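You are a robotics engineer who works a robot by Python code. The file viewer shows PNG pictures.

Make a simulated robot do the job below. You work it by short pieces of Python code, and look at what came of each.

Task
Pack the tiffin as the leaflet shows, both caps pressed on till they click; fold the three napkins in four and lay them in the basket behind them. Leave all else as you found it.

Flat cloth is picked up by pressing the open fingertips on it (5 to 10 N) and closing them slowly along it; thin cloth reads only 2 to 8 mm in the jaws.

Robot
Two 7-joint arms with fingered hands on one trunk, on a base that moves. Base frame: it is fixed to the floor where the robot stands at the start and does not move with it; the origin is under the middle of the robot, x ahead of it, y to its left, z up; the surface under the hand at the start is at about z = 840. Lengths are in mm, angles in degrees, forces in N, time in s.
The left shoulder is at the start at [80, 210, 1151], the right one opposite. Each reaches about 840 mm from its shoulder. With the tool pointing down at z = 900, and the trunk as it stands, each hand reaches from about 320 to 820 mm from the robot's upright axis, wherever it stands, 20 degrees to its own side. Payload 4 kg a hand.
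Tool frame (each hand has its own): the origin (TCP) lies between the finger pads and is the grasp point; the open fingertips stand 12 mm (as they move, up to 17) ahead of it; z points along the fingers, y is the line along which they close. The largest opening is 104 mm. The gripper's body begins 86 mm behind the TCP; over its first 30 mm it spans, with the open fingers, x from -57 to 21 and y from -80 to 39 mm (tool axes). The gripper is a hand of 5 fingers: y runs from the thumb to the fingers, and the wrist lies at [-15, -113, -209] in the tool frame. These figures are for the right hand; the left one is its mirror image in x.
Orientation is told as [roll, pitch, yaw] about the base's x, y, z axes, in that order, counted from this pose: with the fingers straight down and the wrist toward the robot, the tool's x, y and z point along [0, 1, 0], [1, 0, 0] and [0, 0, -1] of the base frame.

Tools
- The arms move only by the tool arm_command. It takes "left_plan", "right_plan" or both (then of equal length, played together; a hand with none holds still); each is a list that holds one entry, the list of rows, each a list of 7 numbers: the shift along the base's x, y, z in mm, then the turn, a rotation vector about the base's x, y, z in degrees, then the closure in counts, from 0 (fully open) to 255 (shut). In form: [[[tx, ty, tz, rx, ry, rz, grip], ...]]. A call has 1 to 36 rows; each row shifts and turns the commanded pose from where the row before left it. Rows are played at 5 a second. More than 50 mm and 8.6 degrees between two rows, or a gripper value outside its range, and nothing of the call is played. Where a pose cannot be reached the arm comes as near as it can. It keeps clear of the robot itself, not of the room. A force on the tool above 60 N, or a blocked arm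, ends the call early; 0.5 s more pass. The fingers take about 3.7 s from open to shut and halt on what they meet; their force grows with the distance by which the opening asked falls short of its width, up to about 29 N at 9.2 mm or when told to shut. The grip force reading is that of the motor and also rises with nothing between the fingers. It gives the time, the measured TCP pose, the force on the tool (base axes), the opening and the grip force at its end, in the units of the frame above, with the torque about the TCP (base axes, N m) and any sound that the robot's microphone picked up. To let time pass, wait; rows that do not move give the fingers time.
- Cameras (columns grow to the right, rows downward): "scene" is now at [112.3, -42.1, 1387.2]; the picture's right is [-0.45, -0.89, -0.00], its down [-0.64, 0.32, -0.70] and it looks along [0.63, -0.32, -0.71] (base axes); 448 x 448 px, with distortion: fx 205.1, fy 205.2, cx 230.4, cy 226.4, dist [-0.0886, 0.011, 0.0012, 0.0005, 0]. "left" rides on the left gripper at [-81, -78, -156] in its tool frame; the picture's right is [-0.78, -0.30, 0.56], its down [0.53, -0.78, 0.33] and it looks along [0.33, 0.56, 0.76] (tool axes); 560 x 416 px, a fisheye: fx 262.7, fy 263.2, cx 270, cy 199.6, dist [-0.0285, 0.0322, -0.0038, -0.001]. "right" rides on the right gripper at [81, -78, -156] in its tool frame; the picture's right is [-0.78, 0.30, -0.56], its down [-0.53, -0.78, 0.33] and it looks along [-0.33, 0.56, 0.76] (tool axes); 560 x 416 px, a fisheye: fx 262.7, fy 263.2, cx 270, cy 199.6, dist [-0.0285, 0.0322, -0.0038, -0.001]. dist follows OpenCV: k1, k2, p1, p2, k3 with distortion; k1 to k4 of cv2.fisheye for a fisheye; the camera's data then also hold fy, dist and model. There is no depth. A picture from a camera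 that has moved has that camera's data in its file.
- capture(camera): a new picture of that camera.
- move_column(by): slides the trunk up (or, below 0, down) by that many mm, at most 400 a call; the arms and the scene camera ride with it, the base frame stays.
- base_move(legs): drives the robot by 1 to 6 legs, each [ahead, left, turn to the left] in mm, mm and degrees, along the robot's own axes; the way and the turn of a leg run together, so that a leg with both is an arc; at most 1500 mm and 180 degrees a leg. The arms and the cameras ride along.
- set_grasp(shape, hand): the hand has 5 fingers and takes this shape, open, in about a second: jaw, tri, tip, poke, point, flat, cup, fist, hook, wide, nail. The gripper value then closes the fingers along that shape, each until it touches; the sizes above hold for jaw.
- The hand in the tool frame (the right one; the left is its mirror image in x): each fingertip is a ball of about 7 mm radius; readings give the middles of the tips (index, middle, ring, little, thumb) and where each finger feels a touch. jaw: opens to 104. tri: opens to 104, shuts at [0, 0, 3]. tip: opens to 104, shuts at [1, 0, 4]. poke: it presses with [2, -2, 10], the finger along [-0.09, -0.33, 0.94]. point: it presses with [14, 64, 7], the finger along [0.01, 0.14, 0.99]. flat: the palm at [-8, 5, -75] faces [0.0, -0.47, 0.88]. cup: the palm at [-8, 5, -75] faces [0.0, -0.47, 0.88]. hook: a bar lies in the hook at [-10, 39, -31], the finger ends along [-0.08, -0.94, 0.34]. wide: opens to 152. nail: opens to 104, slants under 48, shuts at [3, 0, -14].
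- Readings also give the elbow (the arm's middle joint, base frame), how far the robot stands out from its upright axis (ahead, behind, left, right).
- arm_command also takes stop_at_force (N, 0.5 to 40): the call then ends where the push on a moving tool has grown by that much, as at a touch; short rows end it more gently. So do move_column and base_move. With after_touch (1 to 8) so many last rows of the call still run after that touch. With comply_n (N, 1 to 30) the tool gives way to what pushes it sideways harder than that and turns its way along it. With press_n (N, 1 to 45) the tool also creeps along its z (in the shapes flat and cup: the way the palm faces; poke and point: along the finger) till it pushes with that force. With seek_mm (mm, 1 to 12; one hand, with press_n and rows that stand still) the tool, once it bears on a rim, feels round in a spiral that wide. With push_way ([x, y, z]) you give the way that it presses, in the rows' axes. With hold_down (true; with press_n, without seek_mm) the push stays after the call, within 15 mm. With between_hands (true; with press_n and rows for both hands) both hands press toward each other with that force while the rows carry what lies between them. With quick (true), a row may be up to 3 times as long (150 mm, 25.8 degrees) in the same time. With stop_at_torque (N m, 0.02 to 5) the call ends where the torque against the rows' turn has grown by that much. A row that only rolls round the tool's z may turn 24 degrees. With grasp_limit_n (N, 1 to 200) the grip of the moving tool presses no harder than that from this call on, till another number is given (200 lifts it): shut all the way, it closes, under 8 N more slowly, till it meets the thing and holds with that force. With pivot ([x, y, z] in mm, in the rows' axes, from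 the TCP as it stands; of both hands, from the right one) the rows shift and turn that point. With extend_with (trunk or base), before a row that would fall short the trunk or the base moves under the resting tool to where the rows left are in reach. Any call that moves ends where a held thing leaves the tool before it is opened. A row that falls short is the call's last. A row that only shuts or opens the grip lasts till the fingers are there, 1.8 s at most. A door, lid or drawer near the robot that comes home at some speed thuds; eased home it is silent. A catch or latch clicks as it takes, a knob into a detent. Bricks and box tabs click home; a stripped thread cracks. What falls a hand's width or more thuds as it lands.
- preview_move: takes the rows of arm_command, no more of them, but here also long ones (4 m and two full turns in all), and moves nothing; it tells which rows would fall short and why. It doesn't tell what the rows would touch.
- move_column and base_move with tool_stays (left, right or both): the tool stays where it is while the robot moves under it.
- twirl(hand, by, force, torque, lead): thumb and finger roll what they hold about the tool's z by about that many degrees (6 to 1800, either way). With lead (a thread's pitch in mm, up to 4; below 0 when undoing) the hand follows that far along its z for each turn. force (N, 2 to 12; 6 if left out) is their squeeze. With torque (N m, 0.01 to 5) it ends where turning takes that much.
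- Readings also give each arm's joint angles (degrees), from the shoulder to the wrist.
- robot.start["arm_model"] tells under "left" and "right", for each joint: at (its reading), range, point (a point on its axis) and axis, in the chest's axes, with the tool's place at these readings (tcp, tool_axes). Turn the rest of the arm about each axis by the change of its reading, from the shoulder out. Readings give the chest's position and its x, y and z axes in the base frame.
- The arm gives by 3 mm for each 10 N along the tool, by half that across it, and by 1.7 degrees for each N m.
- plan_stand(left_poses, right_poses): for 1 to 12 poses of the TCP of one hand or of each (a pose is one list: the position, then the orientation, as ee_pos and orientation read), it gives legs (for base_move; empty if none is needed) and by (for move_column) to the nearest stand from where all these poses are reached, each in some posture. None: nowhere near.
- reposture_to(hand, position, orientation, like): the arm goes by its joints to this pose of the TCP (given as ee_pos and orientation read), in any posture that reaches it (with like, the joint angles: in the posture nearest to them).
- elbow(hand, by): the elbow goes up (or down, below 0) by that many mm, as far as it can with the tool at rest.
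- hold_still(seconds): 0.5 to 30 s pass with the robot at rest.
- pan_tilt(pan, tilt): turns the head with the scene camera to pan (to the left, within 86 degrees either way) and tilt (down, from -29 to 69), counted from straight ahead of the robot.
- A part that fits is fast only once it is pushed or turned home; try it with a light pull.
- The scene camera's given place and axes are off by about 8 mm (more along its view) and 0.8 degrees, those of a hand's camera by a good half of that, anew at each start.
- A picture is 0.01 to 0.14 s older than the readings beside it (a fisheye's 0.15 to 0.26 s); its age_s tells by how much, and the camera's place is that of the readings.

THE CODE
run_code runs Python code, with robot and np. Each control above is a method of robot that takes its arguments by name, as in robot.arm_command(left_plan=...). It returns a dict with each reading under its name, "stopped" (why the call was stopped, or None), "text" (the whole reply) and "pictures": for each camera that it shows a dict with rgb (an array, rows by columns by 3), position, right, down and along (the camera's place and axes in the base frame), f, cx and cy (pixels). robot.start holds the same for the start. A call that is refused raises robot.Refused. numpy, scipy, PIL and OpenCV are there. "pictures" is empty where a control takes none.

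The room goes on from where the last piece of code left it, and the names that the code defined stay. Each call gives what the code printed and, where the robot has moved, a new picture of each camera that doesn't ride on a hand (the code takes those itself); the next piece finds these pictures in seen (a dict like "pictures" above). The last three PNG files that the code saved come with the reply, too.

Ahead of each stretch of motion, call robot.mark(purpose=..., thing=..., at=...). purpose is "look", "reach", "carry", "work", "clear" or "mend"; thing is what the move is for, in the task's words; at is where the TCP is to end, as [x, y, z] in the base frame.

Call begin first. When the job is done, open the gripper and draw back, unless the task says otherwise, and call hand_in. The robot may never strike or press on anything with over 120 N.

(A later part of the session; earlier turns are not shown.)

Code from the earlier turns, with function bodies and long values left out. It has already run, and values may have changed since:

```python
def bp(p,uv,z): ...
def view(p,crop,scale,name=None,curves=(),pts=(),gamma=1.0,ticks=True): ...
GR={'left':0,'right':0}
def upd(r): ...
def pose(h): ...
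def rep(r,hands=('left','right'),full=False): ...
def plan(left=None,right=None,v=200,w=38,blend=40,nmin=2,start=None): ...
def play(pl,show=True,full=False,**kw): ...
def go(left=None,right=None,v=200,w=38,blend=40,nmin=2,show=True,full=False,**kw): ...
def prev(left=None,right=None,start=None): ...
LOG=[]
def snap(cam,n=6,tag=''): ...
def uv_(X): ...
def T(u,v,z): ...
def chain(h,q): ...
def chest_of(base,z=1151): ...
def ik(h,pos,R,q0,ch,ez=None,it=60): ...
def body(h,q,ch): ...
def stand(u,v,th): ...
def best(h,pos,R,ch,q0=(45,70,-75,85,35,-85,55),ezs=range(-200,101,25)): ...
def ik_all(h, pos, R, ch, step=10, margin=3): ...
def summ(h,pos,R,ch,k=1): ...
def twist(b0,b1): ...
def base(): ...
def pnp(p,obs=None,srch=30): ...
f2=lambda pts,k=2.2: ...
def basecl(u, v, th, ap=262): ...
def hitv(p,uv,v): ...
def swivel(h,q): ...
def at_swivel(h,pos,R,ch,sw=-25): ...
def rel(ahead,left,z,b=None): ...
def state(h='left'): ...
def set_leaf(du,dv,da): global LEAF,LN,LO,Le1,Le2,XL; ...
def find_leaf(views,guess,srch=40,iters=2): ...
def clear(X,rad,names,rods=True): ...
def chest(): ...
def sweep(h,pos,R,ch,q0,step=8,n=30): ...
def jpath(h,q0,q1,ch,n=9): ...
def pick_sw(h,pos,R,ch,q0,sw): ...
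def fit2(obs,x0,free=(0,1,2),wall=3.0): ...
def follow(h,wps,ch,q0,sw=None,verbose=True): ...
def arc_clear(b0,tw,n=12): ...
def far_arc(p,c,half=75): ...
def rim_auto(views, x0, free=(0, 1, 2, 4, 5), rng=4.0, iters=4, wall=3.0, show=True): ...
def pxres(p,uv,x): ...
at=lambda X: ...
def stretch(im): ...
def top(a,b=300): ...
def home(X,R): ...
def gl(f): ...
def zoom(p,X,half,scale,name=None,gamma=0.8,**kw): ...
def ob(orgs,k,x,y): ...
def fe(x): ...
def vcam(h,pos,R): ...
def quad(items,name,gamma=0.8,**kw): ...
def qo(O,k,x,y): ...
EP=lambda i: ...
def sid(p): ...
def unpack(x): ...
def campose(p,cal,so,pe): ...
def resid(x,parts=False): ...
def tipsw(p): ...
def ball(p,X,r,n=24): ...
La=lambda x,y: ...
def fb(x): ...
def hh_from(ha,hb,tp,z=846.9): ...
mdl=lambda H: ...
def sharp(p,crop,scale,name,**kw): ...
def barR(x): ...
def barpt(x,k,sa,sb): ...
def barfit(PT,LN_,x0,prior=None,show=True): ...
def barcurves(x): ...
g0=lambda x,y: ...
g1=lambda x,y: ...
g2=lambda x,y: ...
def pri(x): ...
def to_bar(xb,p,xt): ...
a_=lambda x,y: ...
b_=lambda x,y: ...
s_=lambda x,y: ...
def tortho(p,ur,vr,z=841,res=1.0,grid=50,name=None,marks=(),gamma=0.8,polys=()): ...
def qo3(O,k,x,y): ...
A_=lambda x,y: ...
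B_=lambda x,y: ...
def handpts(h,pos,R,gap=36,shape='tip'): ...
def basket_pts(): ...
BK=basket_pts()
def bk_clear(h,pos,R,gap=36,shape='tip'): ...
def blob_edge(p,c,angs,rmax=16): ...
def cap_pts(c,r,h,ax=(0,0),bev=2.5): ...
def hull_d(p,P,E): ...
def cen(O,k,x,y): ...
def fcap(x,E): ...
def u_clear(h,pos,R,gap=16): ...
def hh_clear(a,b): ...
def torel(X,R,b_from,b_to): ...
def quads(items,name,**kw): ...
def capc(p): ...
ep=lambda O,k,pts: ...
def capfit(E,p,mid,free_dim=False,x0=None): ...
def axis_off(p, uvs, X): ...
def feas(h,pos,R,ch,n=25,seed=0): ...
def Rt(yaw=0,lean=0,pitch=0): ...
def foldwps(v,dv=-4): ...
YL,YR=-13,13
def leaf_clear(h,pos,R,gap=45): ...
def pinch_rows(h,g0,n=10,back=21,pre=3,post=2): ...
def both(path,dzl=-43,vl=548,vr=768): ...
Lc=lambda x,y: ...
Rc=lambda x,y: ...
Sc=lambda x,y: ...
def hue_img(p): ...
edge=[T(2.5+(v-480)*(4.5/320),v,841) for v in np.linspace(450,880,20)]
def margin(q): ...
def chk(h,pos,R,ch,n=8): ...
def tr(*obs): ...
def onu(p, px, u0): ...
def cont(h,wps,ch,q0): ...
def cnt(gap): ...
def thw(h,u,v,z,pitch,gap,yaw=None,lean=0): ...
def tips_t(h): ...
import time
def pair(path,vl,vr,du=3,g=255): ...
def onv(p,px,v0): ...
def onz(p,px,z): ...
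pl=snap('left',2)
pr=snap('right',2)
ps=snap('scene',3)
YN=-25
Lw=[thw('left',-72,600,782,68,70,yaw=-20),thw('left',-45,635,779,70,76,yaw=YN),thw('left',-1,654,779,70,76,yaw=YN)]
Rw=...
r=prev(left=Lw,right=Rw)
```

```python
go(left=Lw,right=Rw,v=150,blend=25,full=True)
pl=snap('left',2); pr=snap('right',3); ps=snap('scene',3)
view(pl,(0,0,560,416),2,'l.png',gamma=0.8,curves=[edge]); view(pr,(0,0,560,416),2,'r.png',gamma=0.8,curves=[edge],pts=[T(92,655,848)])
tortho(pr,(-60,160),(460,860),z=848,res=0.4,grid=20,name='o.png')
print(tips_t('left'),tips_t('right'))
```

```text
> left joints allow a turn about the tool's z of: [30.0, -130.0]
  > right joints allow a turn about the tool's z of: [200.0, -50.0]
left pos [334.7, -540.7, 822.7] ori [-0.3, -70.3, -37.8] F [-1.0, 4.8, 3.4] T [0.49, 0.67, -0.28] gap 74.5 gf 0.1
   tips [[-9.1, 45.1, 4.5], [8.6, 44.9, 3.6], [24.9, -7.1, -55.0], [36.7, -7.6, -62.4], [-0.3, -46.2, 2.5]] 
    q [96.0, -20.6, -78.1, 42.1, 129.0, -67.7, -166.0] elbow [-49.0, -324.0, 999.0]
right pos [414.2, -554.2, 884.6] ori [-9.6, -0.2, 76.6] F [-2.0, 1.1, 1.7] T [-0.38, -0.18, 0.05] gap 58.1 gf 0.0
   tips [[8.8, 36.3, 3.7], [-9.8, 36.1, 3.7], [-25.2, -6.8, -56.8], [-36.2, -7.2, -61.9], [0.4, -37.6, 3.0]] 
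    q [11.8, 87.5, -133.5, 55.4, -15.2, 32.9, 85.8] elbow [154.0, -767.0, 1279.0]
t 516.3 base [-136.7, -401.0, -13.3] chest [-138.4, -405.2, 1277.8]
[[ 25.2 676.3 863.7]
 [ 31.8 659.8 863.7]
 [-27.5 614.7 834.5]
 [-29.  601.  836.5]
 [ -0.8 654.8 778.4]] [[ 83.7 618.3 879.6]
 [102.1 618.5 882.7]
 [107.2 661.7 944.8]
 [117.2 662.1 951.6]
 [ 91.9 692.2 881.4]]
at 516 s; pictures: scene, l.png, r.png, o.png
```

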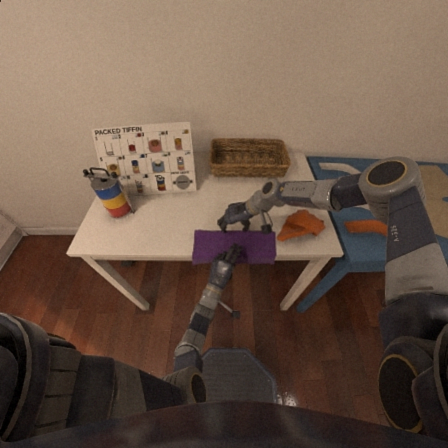

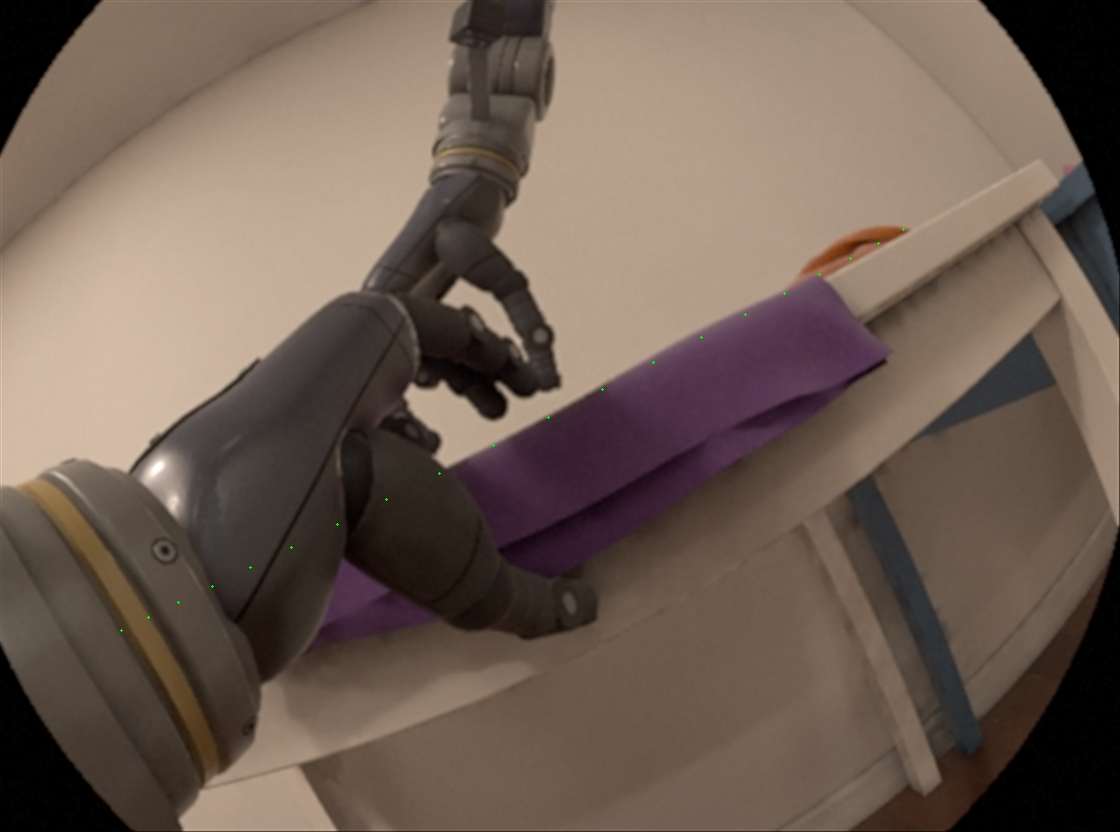

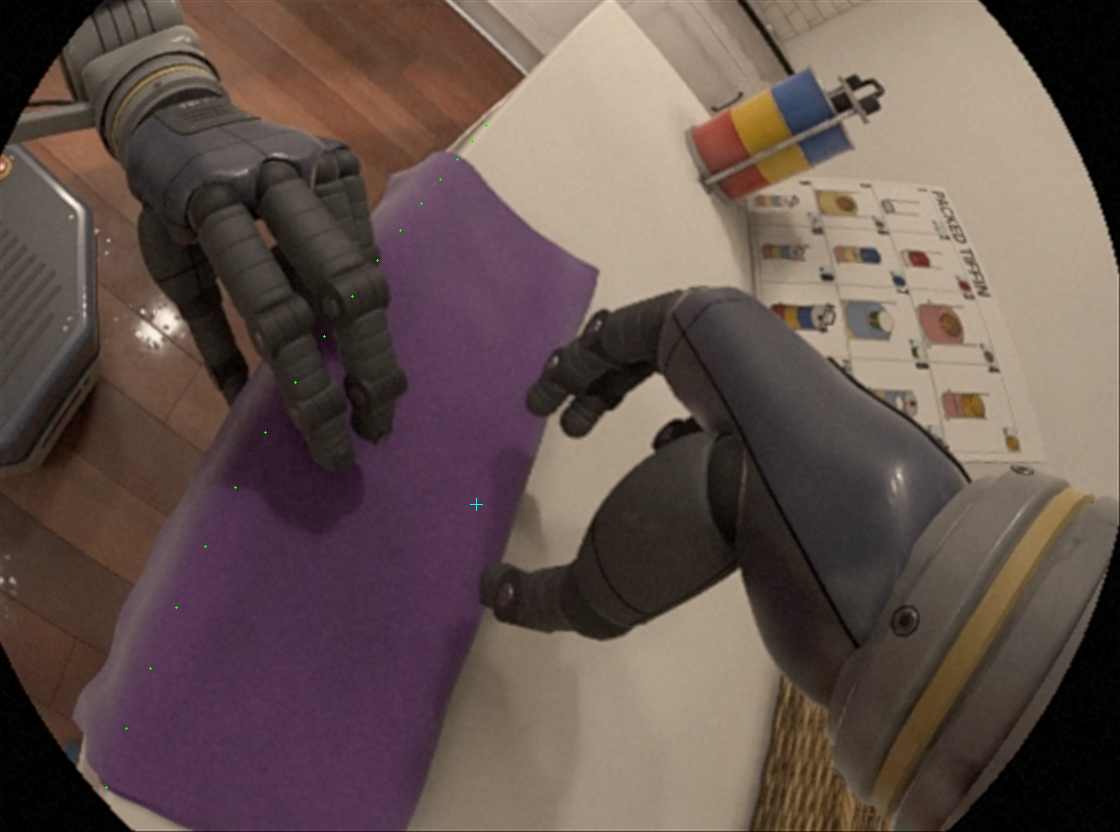

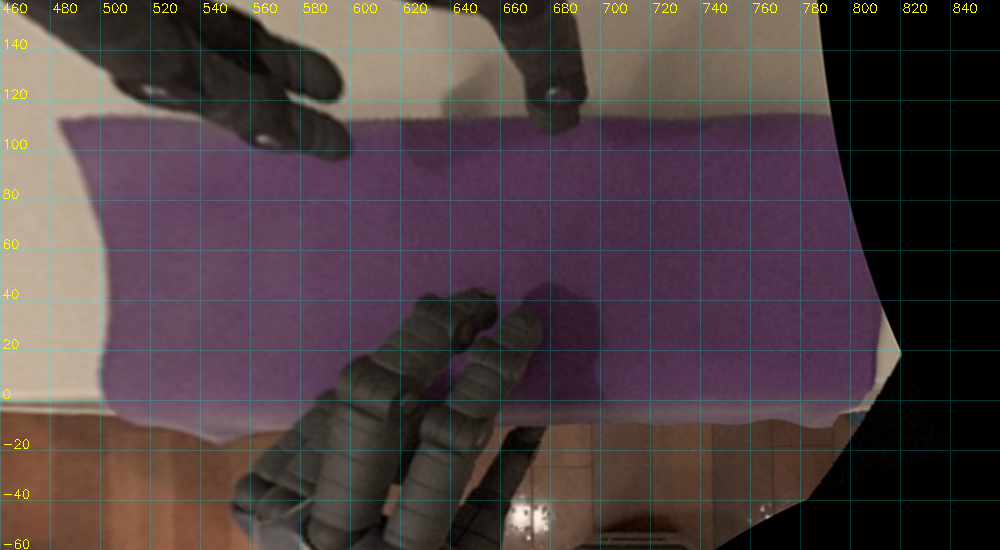

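```python
Lw=[thw('left',-2,655,796,70,68,yaw=YN),thw('left',-10,655,813,66,56,yaw=YN),thw('left',-17,655,827,61,44,yaw=YN)]
r=prev(left=Lw)
if r['text'].startswith('every row'):
    go(left=Lw,v=40,blend=10,full=True)
    pl=snap('left',2); pr=snap('right',2)
    view(pl,(150,100,450,350),3.5,'l.png',gamma=0.7); view(pr,(30,80,280,330),3.5,'r.png',gamma=0.7)
    print(tips_t('left'))
```

```text
every row is in reach
left fingertips at the last pose, as now bent (base frame): [[332.0, -559.0, 892.0], [343.0, -545.0, 892.0], [293.0, -485.0, 875.0], [295.0, -471.0, 878.0], [302.0, -524.0, 813.0]]
  > left joints allow a turn about the tool's z of: [310.0, -100.0]
left pos [317.4, -536.6, 854.6] ori [-0.8, -61.2, -38.1] F [-0.6, 3.5, 2.1] T [0.27, 0.38, -0.13] gap 44.1 gf 0.1
   tips [[-9.7, 29.1, 3.9], [9.1, 29.1, 3.2], [24.5, -7.0, -56.2], [36.0, -8.3, -62.0], [0.8, -29.1, 3.9]] 
    q [64.4, -24.2, -55.6, 67.7, 124.8, -47.5, -154.0] elbow [-112.0, -311.0, 1010.0]
t 518.4 base [-136.7, -401.0, -13.3] chest [-138.5, -405.1, 1278.6]
[[  5.2 676.1 878.3]
 [ 12.7 658.8 878.5]
 [-43.4 615.1 875.4]
 [-43.6 602.3 877. ]
 [-15.8 654.9 827.2]]
at 519 s; pictures: scene, l.png, r.png
```

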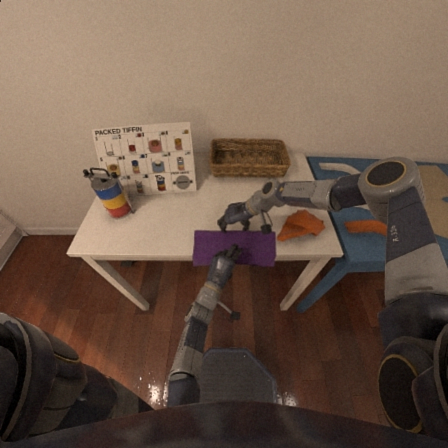

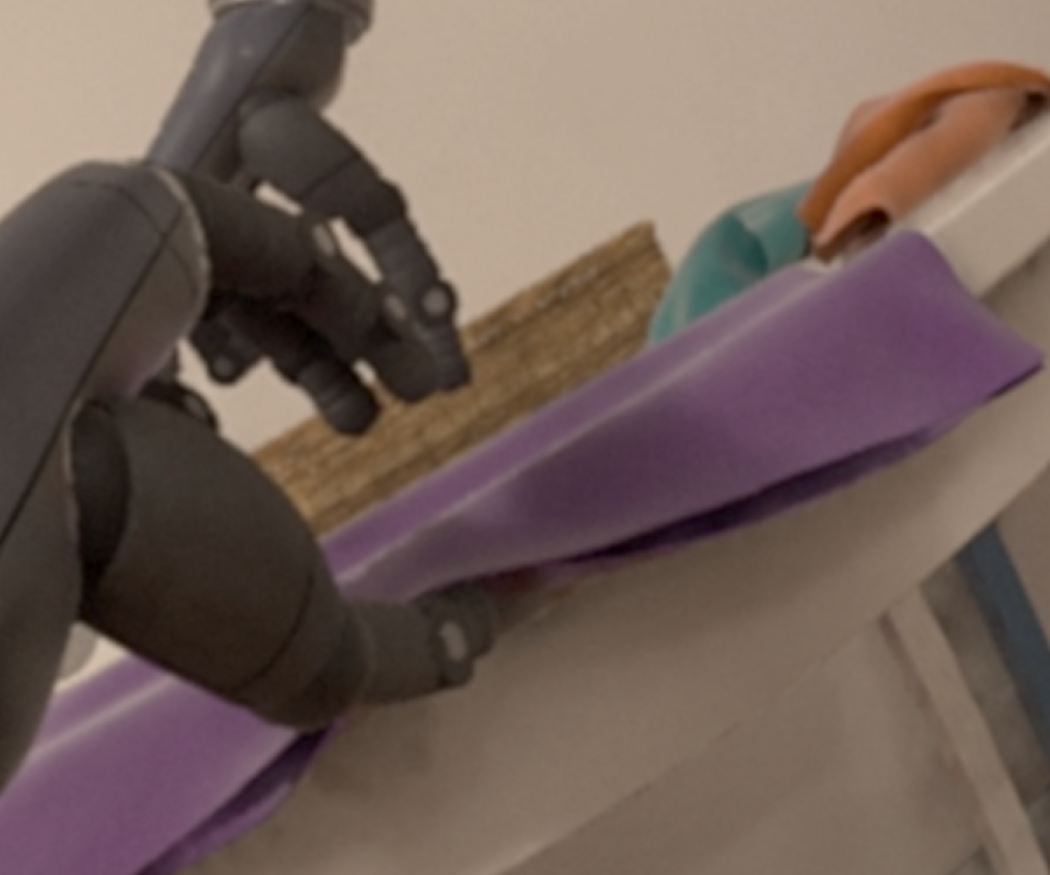

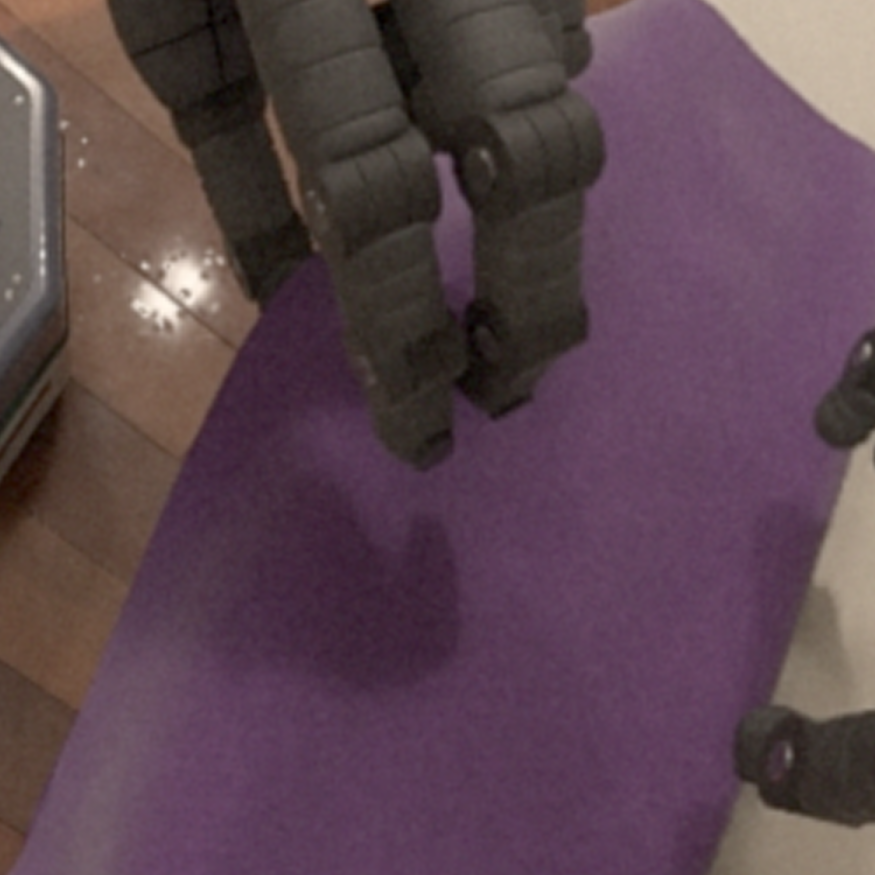

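```python
Lw=[(T(-12,656,848),Rt(YN,0,58),205)]
pl_=plan(Lw,None,v=25,nmin=4)
for h in pl_: pl_[h]+=[[0,0,0,0,0,0,255]]*3
r=play(pl_,full=True,grasp_limit_n=14)
pl=snap('left',2); pr=snap('right',2)
view(pl,(150,100,450,350),3.5,'l.png',gamma=0.7); view(pr,(30,80,280,330),3.5,'r.png',gamma=0.7)
```

```text
> left joints allow a turn about the tool's z of: [310.0, -10.0]
left pos [313.1, -531.1, 848.1] ori [-0.2, -57.8, -38.2] F [0.0, 3.6, 3.0] T [0.18, 0.33, -0.3] gap 0.0 gf 14.2
    left_mean force [-0.02, 3.64, 3.0]
   tips [[-6.4, 2.6, 4.0], [8.2, 3.3, 4.1], [23.5, -7.2, -62.4], [36.2, -7.8, -69.2], [0.7, -8.8, 3.9]] 
    q [61.0, -25.2, -52.3, 70.6, 122.1, -43.8, -151.7] elbow [-120.0, -310.0, 1012.0]
t 522.3 base [-136.7, -401.0, -13.3] chest [-138.6, -405.1, 1278.6]
at 523 s; pictures: scene, l.png, r.png
```

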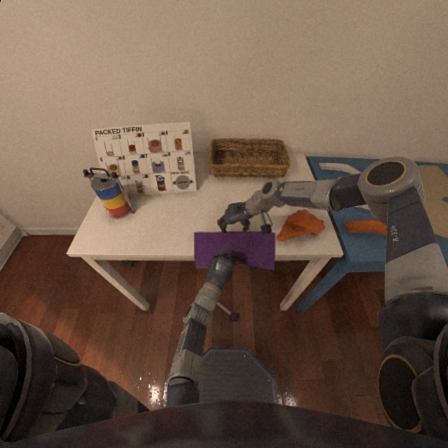

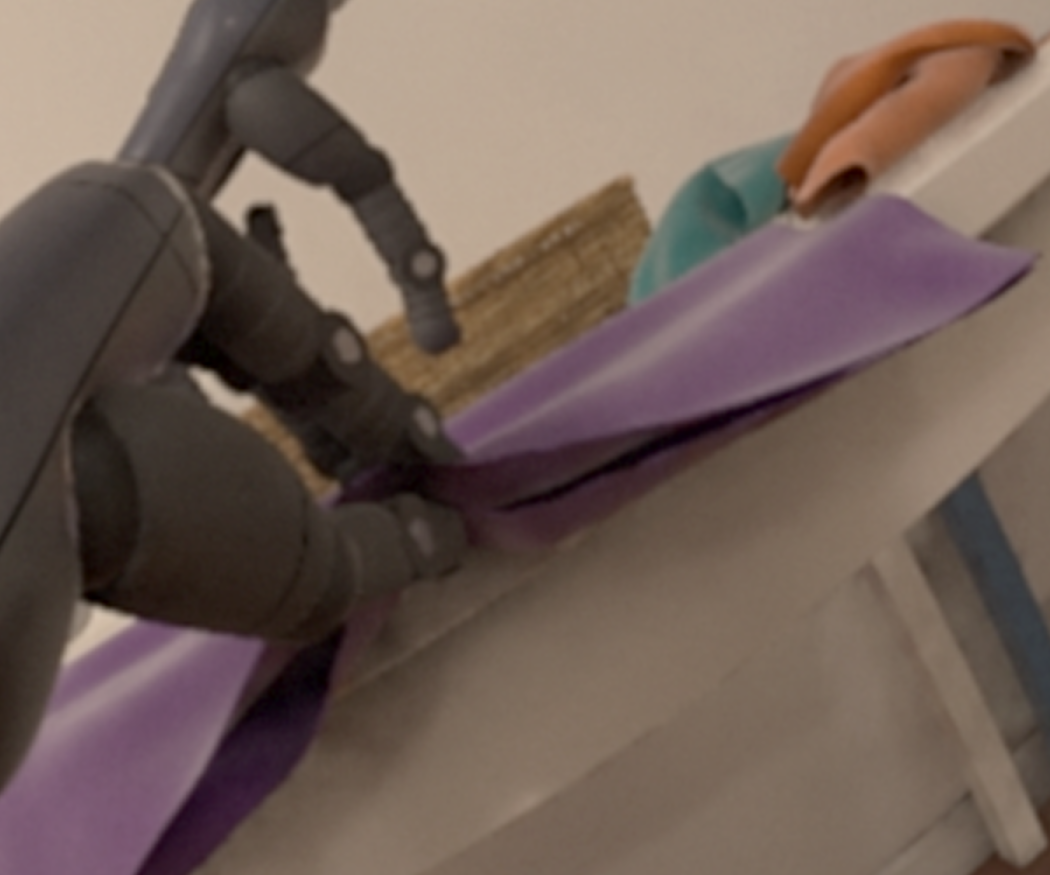

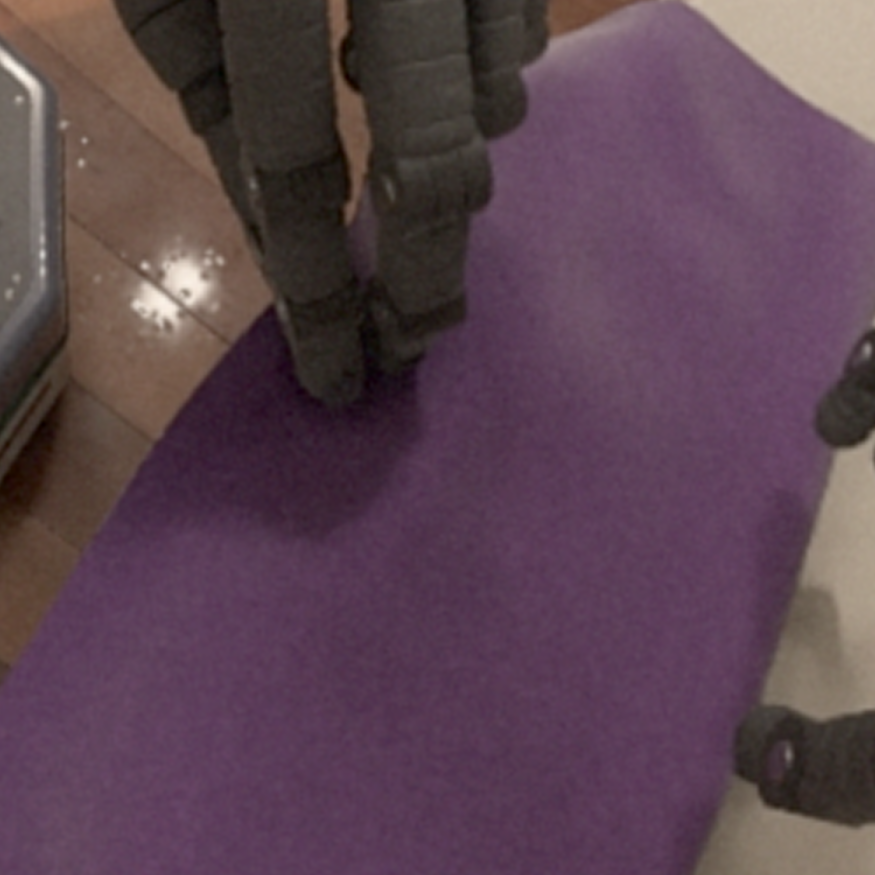

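```python
def toppinch(h,press=9,n=13,lim=14,pre=5):
    g0=GR[h]
    rows=[[0,0,0,0,0,0,g0]]*pre+[[0,0,0,0,0,0,float(round(g0+(255-g0)*(k+1)/n))] for k in range(n)]+[[0,0,0,0,0,0,255]]*2
    return play({h:rows},full=True,press_n=press,grasp_limit_n=lim)
robot.mark(purpose='reach',thing='purple napkin, middle of the fold',at=list(map(float,T(90,656,852))))
Rw=[(T(90,656,855),Rt(90,-3,0.5),110)]
r=prev(right=Rw)
if r['text'].startswith('every row'):
    go(right=Rw,v=60)
    r=toppinch('right')
    pl=snap('left',2); pr=snap('right',2)
    view(pl,(150,100,450,350),3.5,'l.png',gamma=0.7); view(pr,(0,0,560,416),2,'r.png',gamma=0.7)
    print(tips_t('right'))
```

```text
every row is in reach
right fingertips at the last pose, as now bent (base frame): [[413.0, -518.0, 851.0], [430.0, -522.0, 852.0], [432.0, -568.0, 912.0], [442.0, -571.0, 919.0], [404.0, -591.0, 852.0]]
  > right joints allow a turn about the tool's z of: [40.0, -30.0]
right pos [412.8, -555.7, 855.1] ori [-3.3, -0.3, 76.5] F [-0.3, 2.2, 1.0] T [-0.61, -0.05, 0.15] gap 58.1 gf 0.1
t 524.4 base [-136.7, -401.0, -13.3] chest [-138.5, -405.2, 1278.2]
  > right joints allow a turn about the tool's z of: [40.0, -30.0]
right pos [413.7, -554.0, 851.1] ori [-3.2, -0.7, 76.4] F [-0.3, 1.9, 8.5] T [-0.1, -0.01, 0.14] gap 13.2 gf 13.9
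    right_mean force [-0.56, 2.07, 8.0]
   tips [[9.0, 11.1, 1.3], [-9.3, 11.5, 2.8], [-24.8, -5.1, -65.1], [-36.6, -6.2, -69.9], [1.4, -4.7, -0.2]] 
    q [9.3, 78.2, -126.8, 41.5, -22.1, 44.0, 88.2] elbow [155.0, -755.0, 1229.0]
t 529.8 base [-136.7, -401.0, -13.3] chest [-139.6, -404.6, 1278.2]
[[ 82.4 643.4 849.4]
 [100.7 643.1 849. ]
 [112.4 660.6 917.4]
 [123.9 661.8 922.9]
 [ 89.8 659.3 851.2]]
at 530 s; pictures: scene, l.png, r.png
```

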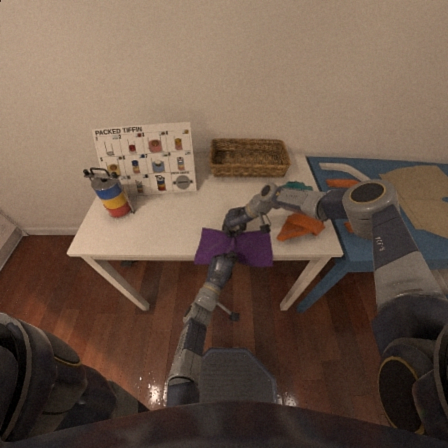

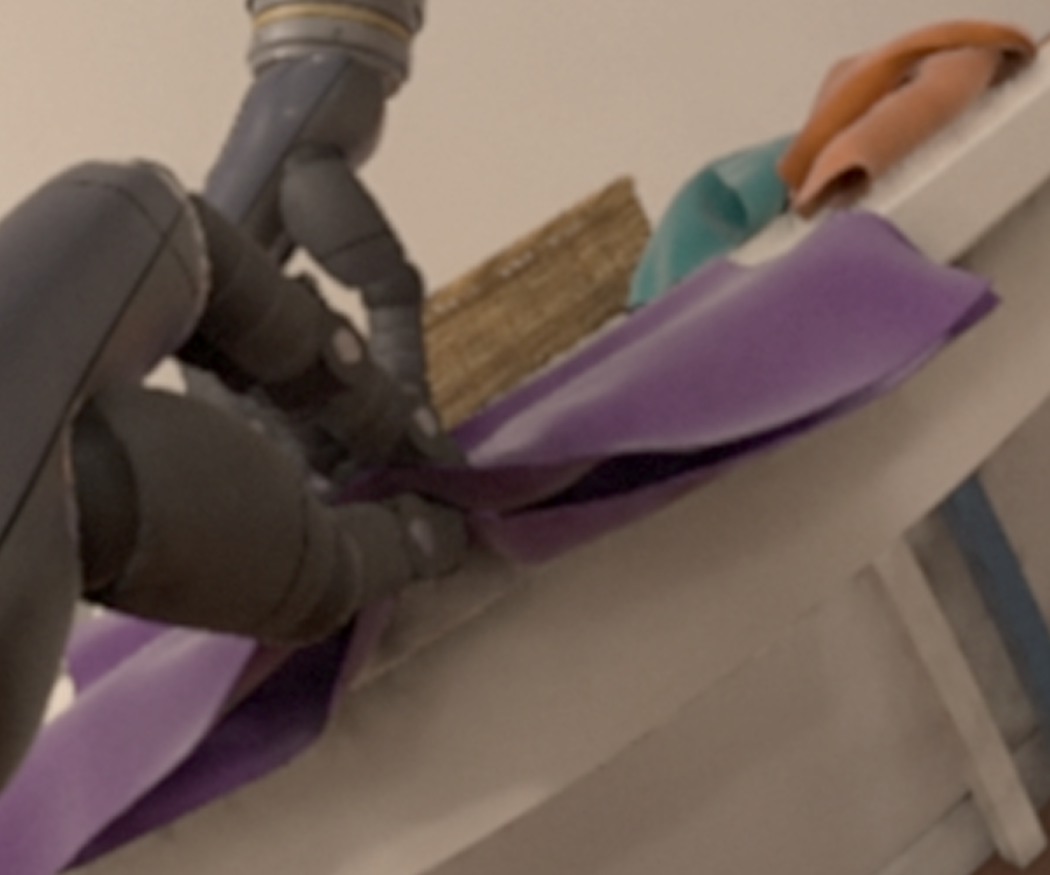

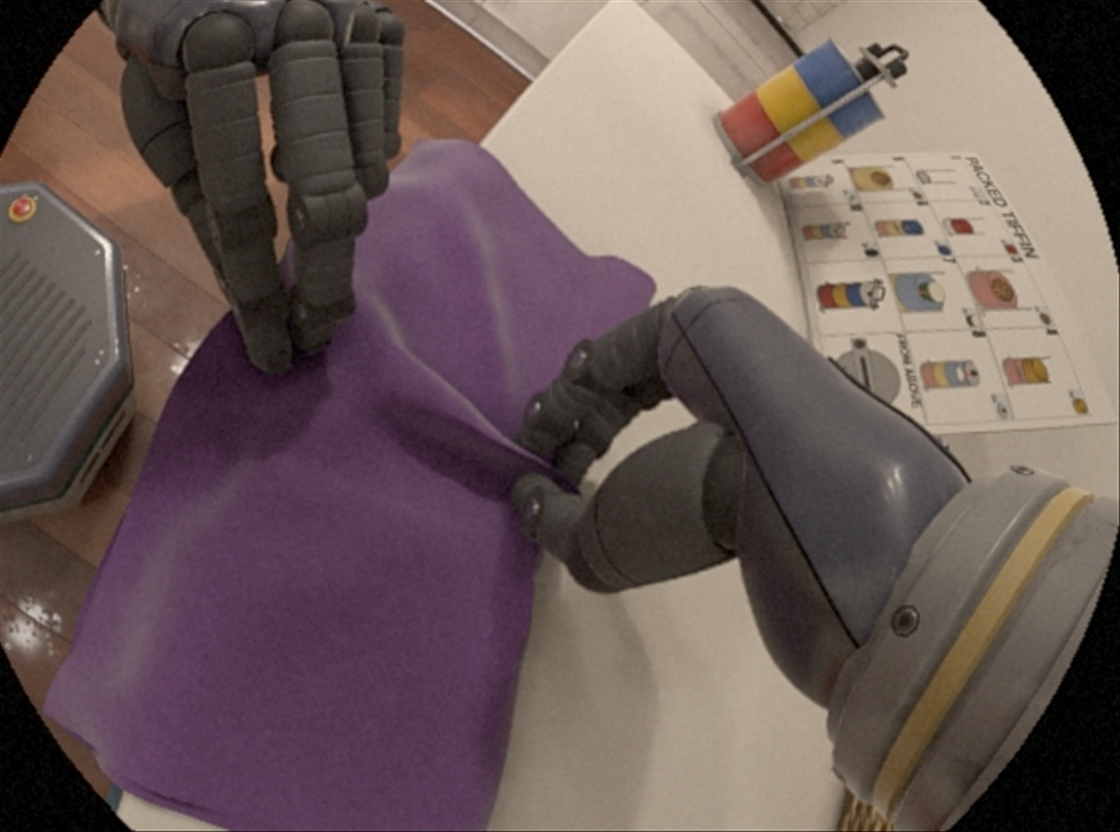

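```python
Lw=[(T(-8,656,880),Rt(YN,0,56),255),(T(25,656,960),Rt(YN,0,46),255),(T(50,656,1050),Rt(YN,0,36),255)]
Rw=[(T(92,655,872),Rt(90,-4,0.5),255),(T(125,654,947),Rt(90,-7,0),255),(T(150,654,1037),Rt(90,-10,0),255)]
r=prev(left=Lw,right=Rw)
print([hh_clear(a[:2],b[:2]) for a,b in zip(Lw,Rw)])
if r['text'].startswith('every row'):
    robot.mark(purpose='work',thing='fold the purple napkin in four',at=list(map(float,Lw[-1][0])))
    go(left=Lw,right=Rw,v=80,blend=30,full=True)
    time.sleep(1)
    pl=snap('left',1); pr=snap('right',1); ps=snap('scene',2)
    view(pl,(0,0,560,416),2,'l.png',gamma=0.8); view(pr,(0,0,560,416),2,'r.png',gamma=0.8); view(ps,(165,130,305,280),6,'s.png',gamma=0.8)
```

```text
every row is in reach
left fingertips at the last pose, as now bent (base frame): [[372.0, -554.0, 1047.0], [382.0, -543.0, 1048.0], [356.0, -501.0, 1099.0], [361.0, -490.0, 1104.0], [370.0, -542.0, 1041.0]]
right fingertips at the last pose, as now bent (base frame): [[465.0, -556.0, 1029.0], [482.0, -560.0, 1032.0], [482.0, -576.0, 1101.0], [493.0, -579.0, 1108.0], [468.0, -572.0, 1033.0]]
[68, 60, 47]
  > left joints allow a turn about the tool's z of: [20.0, -30.0]
  > right joints allow a turn about the tool's z of: [30.0, -30.0]
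left pos [373.7, -546.0, 1049.8] ori [0.6, -36.1, -38.8] F [0.0, 3.6, 1.3] T [-0.14, 0.24, -0.32] gap 0.0 gf 13.9
   tips [[-6.4, 2.6, 4.0], [8.2, 3.3, 4.1], [25.2, -5.3, -65.3], [36.4, -4.6, -69.7], [1.0, -8.4, 4.7]] 
    q [92.2, -45.0, -91.5, 108.9, 6.2, -50.0, -54.5] elbow [-76.0, -422.0, 1066.0]
right pos [470.1, -568.5, 1033.1] ori [-9.9, 0.1, 76.8] F [-1.1, 2.3, -1.5] T [-0.5, -0.06, -0.03] gap 6.3 gf 14.6
   tips [[8.0, 11.0, 3.7], [-9.1, 10.3, 3.1], [-24.8, -5.1, -65.1], [-36.6, -6.2, -69.9], [2.1, -4.1, 1.7]] 
    q [10.6, 99.8, -124.4, 46.4, -21.9, 52.2, 97.3] elbow [150.0, -761.0, 1340.0]
t 533.5 base [-136.7, -401.0, -13.3] chest [-138.1, -405.4, 1278.0]
at 534 s; pictures: scene, l.png, r.png, s.png
```

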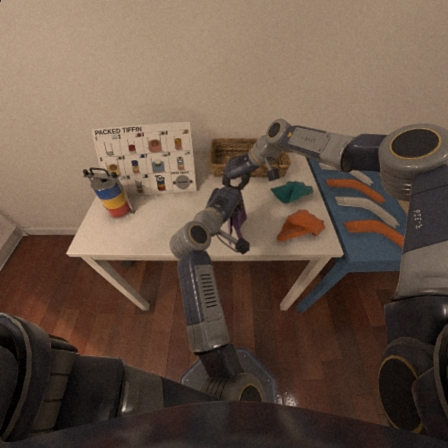

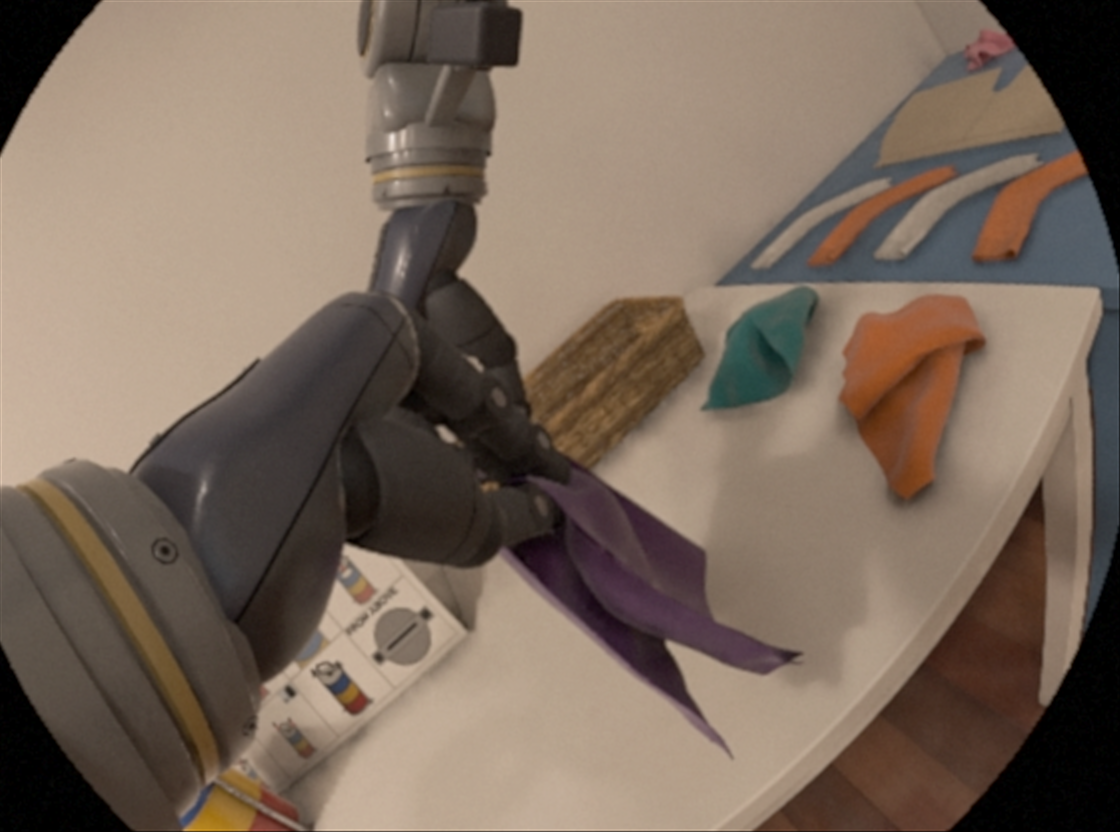

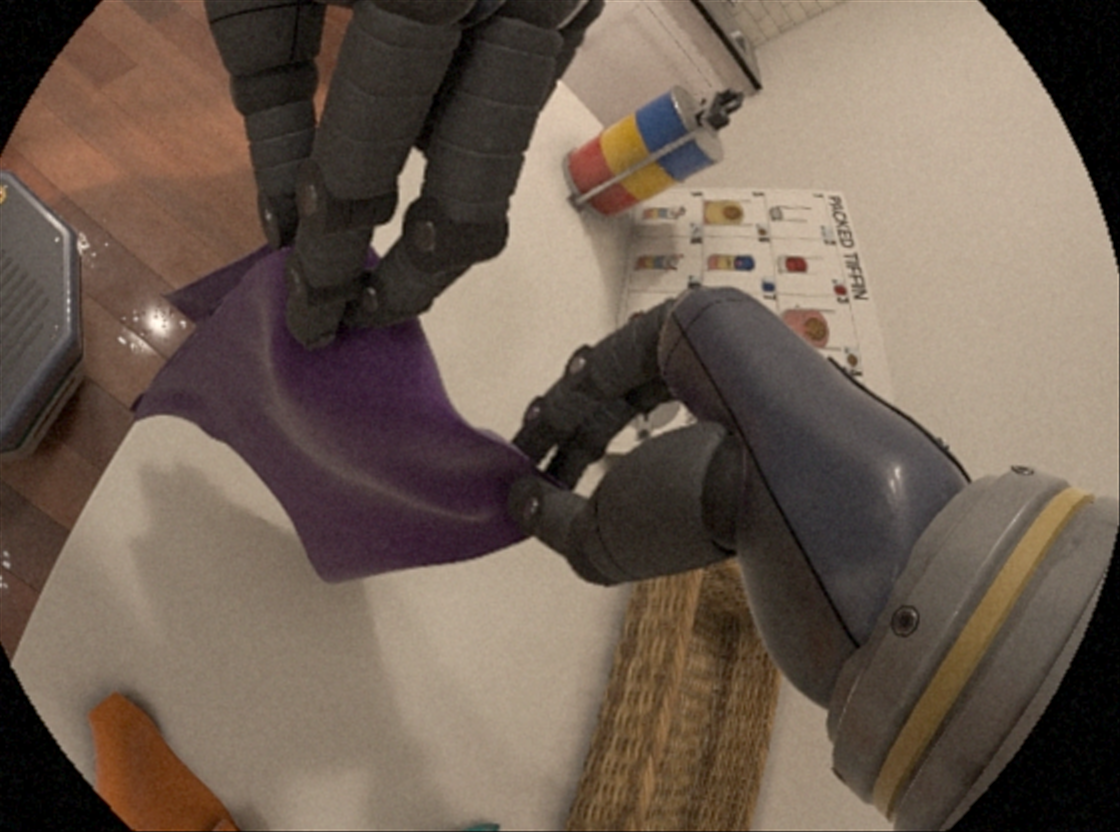

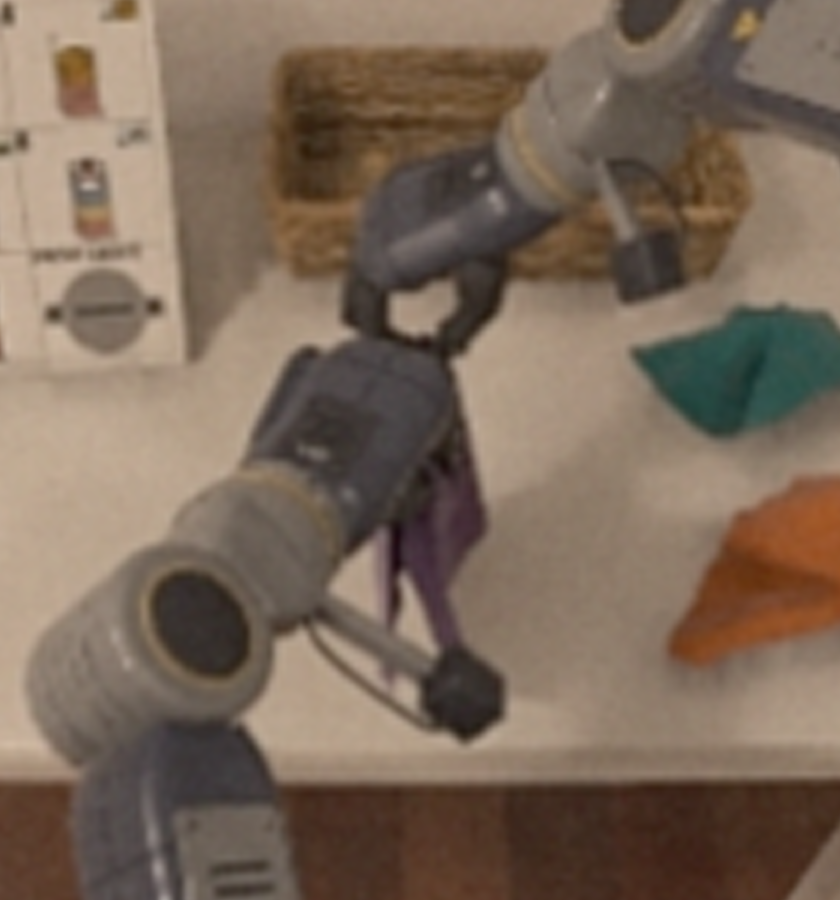

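```python
print('R near',tr((pl,(400,328.5)),(pr,(68.5,208.5))))
print('L near',tr((pl,(366,379)),(pr,(83,148.5))))
print('R far',tr((pl,(353,276)),(pr,(164,291.5))))
print(np.round(uv_(pose('left')[0]),1),np.round(uv_(pose('right')[0]),1))
B=np.array([uv_(b) for b in BK]); print(B.min(0),B.max(0),len(B))
for uu in (485,500,515):
  for z in (875,890):
    print(uu,z,[(y,p,l,bk_clear('left',T(uu,720,z),Rt(y,l,p),14,'tip')) for y,p,l in ((-25,36,0),(-25,20,0),(-25,10,0),(-45,20,0),(-60,30,0),(-45,10,0))])
for uu in (585,600,615): print(uu,[bk_clear('right',T(uu,720,865),Rt(90,l,0),20,'tip') for l in (0,-10,-20,-30)])
```

```text
R near (array([ 12.7, 688.4, 910. ]), [array([-1.1,  0.6]), array([-0.9,  0.7])])
L near (array([-10.1, 636.7, 922. ]), [array([-1.7,  0.6]), array([-1.2,  0.9])])
R far (array([145.6, 702.7, 885.3]), [array([-0.8,  0.4]), array([-0.8,  0.7])])
[  50.5  656.1 1049.8] [ 149.5  655.6 1033.1]
[439.9 538.  842. ] [673.2 923.2 921. ] 1500
485 875 [(-25, 36, 0, -13), (-25, 20, 0, -14), (-25, 10, 0, -13), (-45, 20, 0, -12), (-60, 30, 0, -11), (-45, 10, 0, -5)]
485 890 [(-25, 36, 0, -11), (-25, 20, 0, -13), (-25, 10, 0, -6), (-45, 20, 0, -7), (-60, 30, 0, -4), (-45, 10, 0, 1)]
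500 875 [(-25, 36, 0, -14), (-25, 20, 0, -10), (-25, 10, 0, 1), (-45, 20, 0, 0), (-60, 30, 0, 2), (-45, 10, 0, 10)]
500 890 [(-25, 36, 0, -16), (-25, 20, 0, -3), (-25, 10, 0, 8), (-45, 20, 0, 6), (-60, 30, 0, 9), (-45, 10, 0, 15)]
515 875 [(-25, 36, 0, -15), (-25, 20, 0, 4), (-25, 10, 0, 15), (-45, 20, 0, 14), (-60, 30, 0, 7), (-45, 10, 0, 24)]
515 890 [(-25, 36, 0, -8), (-25, 20, 0, 11), (-25, 10, 0, 20), (-45, 20, 0, 20), (-60, 30, 0, 20), (-45, 10, 0, 28)]
585 [31, 43, 42, 17]
600 [16, 29, 42, 16]
615 [2, 15, 28, 18]
at 534 s; pictures: none, as the robot has not moved
```

```python
import itertools
def wrist(h,pos,R): return np.array(pos)+R@np.array([-15 if h=='right' else 15,-113,-209.])
# arm length
p_,R_,pts,axs=chain('right',np.array([0,0,0,2,0,0,0.])); print(np.round(pts), np.linalg.norm(pts[5]-pts[1]))
res=[]
for yl,pl_2,ll in itertools.product((-15,-25,-35,-45),(10,20,30),(-15,0,15)):
    RL=Rt(yl,ll,pl_2); pL=T(517,840,880); cl=bk_clear('left',pL,RL,20,'tip')
    if cl<10: continue
    for yr,pr_2,lr in itertools.product((70,80,90,100),(0,12,24),(-10,-20,-30)):
        RR=Rt(yr,lr,pr_2); pR=T(616,840,882); ch_=hh_clear((pL,RL),(pR,RR))
        if ch_<15: continue
        cr=bk_clear('right',pR,RR,24,'tip')
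        res.append((min(cl,cr,ch_),cl,cr,ch_,(yl,ll,pl_2),(yr,lr,pr_2),round(uv_(wrist('right',pR,RR))[0])))
res.sort(key=lambda x:-x[0])
for x in res[:15]: print(x)
print()
for x in sorted([x for x in res if x[0]>=10],key=lambda x:x[-1])[:12]: print(x)
# base outline from scene
ps=snap('scene',3); view(ps,(150,320,320,420),6,'s.png',gamma=0.6)
```

```text
[[  77. -208.   71.]
 [  77. -208.    1.]
 [  78. -208.  -89.]
 [  58. -208. -299.]
 [  82. -209. -395.]
 [  89. -209. -598.]
 [  92. -209. -668.]] 599.2012945602941
(23, 23, 23, 23, (-25, -15, 10), (70, -10, 12), 543)
(21, 23, 21, 22, (-25, -15, 10), (70, -10, 0), 557)
(21, 21, 21, 27, (-35, -15, 20), (70, -10, 0), 557)
(21, 21, 23, 30, (-35, -15, 20), (70, -10, 12), 543)
(21, 21, 23, 24, (-35, -15, 20), (80, -10, 0), 575)
(21, 21, 25, 21, (-35, -15, 20), (90, -10, 0), 594)
(20, 29, 23, 20, (-45, -15, 20), (70, -10, 12), 543)
(19, 19, 21, 26, (-15, -15, 10), (70, -10, 0), 557)
(19, 19, 23, 25, (-15, -15, 10), (70, -10, 12), 543)
(19, 19, 23, 28, (-15, -15, 10), (80, -10, 0), 575)
(19, 19, 19, 30, (-15, -15, 10), (80, -10, 12), 568)
(19, 19, 25, 26, (-15, -15, 10), (90, -10, 0), 594)
(19, 19, 28, 22, (-15, -15, 10), (100, -10, 0), 614)
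(19, 23, 23, 19, (-25, -15, 10), (80, -10, 0), 575)
(19, 23, 19, 25, (-25, -15, 10), (80, -10, 12), 568)

(12, 13, 12, 17, (-25, -15, 20), (70, -20, 24), 499)
(12, 21, 12, 16, (-35, -15, 20), (70, -20, 24), 499)
(11, 11, 12, 17, (-35, 0, 20), (70, -20, 24), 499)
(15, 21, 26, 15, (-35, -15, 20), (70, -20, 12), 510)
(13, 13, 26, 18, (-25, -15, 20), (70, -20, 12), 510)
(11, 11, 26, 18, (-35, 0, 20), (70, -20, 12), 510)
(13, 13, 29, 18, (-25, -15, 20), (70, -20, 0), 523)
(11, 11, 29, 15, (-35, 0, 20), (70, -20, 0), 523)
(16, 21, 20, 16, (-35, -15, 20), (80, -20, 12), 533)
(13, 13, 20, 22, (-25, -15, 20), (80, -20, 12), 533)
(11, 11, 20, 19, (-35, 0, 20), (80, -20, 12), 533)
(13, 13, 32, 18, (-25, -15, 20), (80, -20, 0), 540)
at 534 s; pictures: s.png
```

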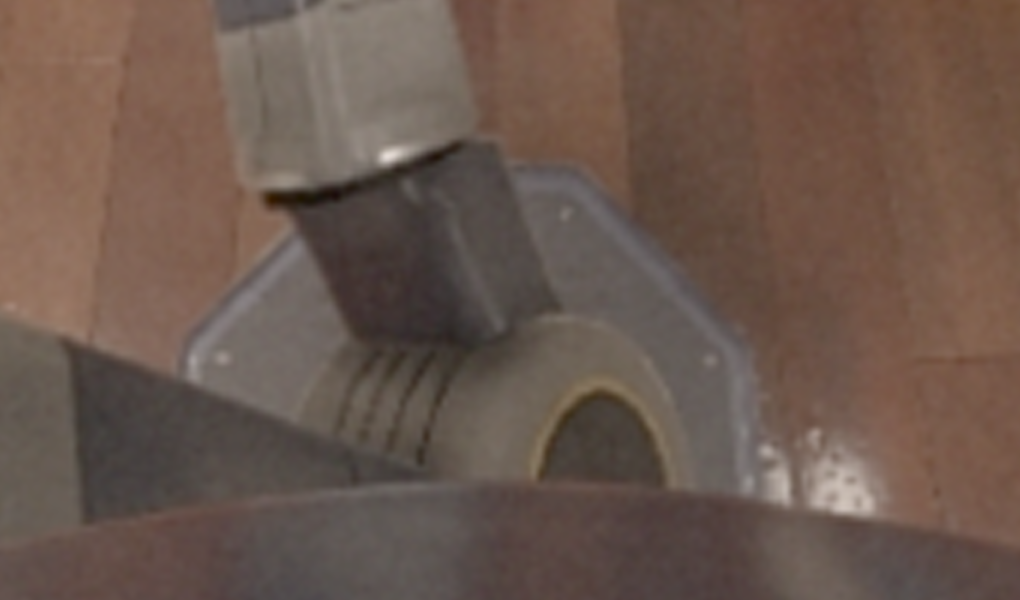

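```python
pr=snap('right',3)
view(pr,(0,60,100,260),5,'r.png',gamma=0.6)
def relb(X):
    b=base();d=np.array(X[:2])-b[:2];c,s=np.cos(np.radians(b[2])),np.sin(np.radians(b[2]));return np.round([c*d[0]+s*d[1],-s*d[0]+c*d[1]])
for z in (250,320,400):
    print(z,'scene: front',relb(bp(ps,(150+530/6,320+162/6),z)),'side',relb(bp(ps,(150+758/6,320+400/6),z)),relb(bp(ps,(150+180/6,320+370/6),z)),'rear limit',relb(bp(ps,(150+700/6,320+492/6),z)),
          'right cam: front',relb(bp(pr,(39,116),z)),relb(bp(pr,(39,176),z)),'left edge',relb(bp(pr,(1,95),z)),relb(bp(pr,(1,160),z)),relb(bp(pr,(1,215),z)))
print(type(LOG),len(LOG))
try: print([ (k if not isinstance(k,dict) else list(k)[:6]) for k in list(LOG)[:3]])
except Exception as e: print(e)
```

```text
250 scene: front [243. -61.] side [  57. -250.] [ 77. 238.] rear limit [  -7. -195.] right cam: front [107. 240.] [262.  79.] left edge [-77. 199.] [113.  34.] [ 231. -101.]
320 scene: front [236. -58.] side [  60. -236.] [ 79. 224.] rear limit [  -0. -184.] right cam: front [138. 215.] [282.  66.] left edge [-32. 177.] [144.  24.] [ 254. -101.]
400 scene: front [227. -54.] side [  63. -220.] [ 81. 209.] rear limit [   7. -172.] right cam: front [175. 185.] [304.  50.] left edge [ 20. 151.] [179.  12.] [ 279. -101.]
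<class 'list'> 268
[['position', 'right', 'down', 'along', 'f', 'cx'], ['position', 'right', 'down', 'along', 'f', 'cx'], ['position', 'right', 'down', 'along', 'f', 'cx']]
at 534 s; pictures: r.png
```

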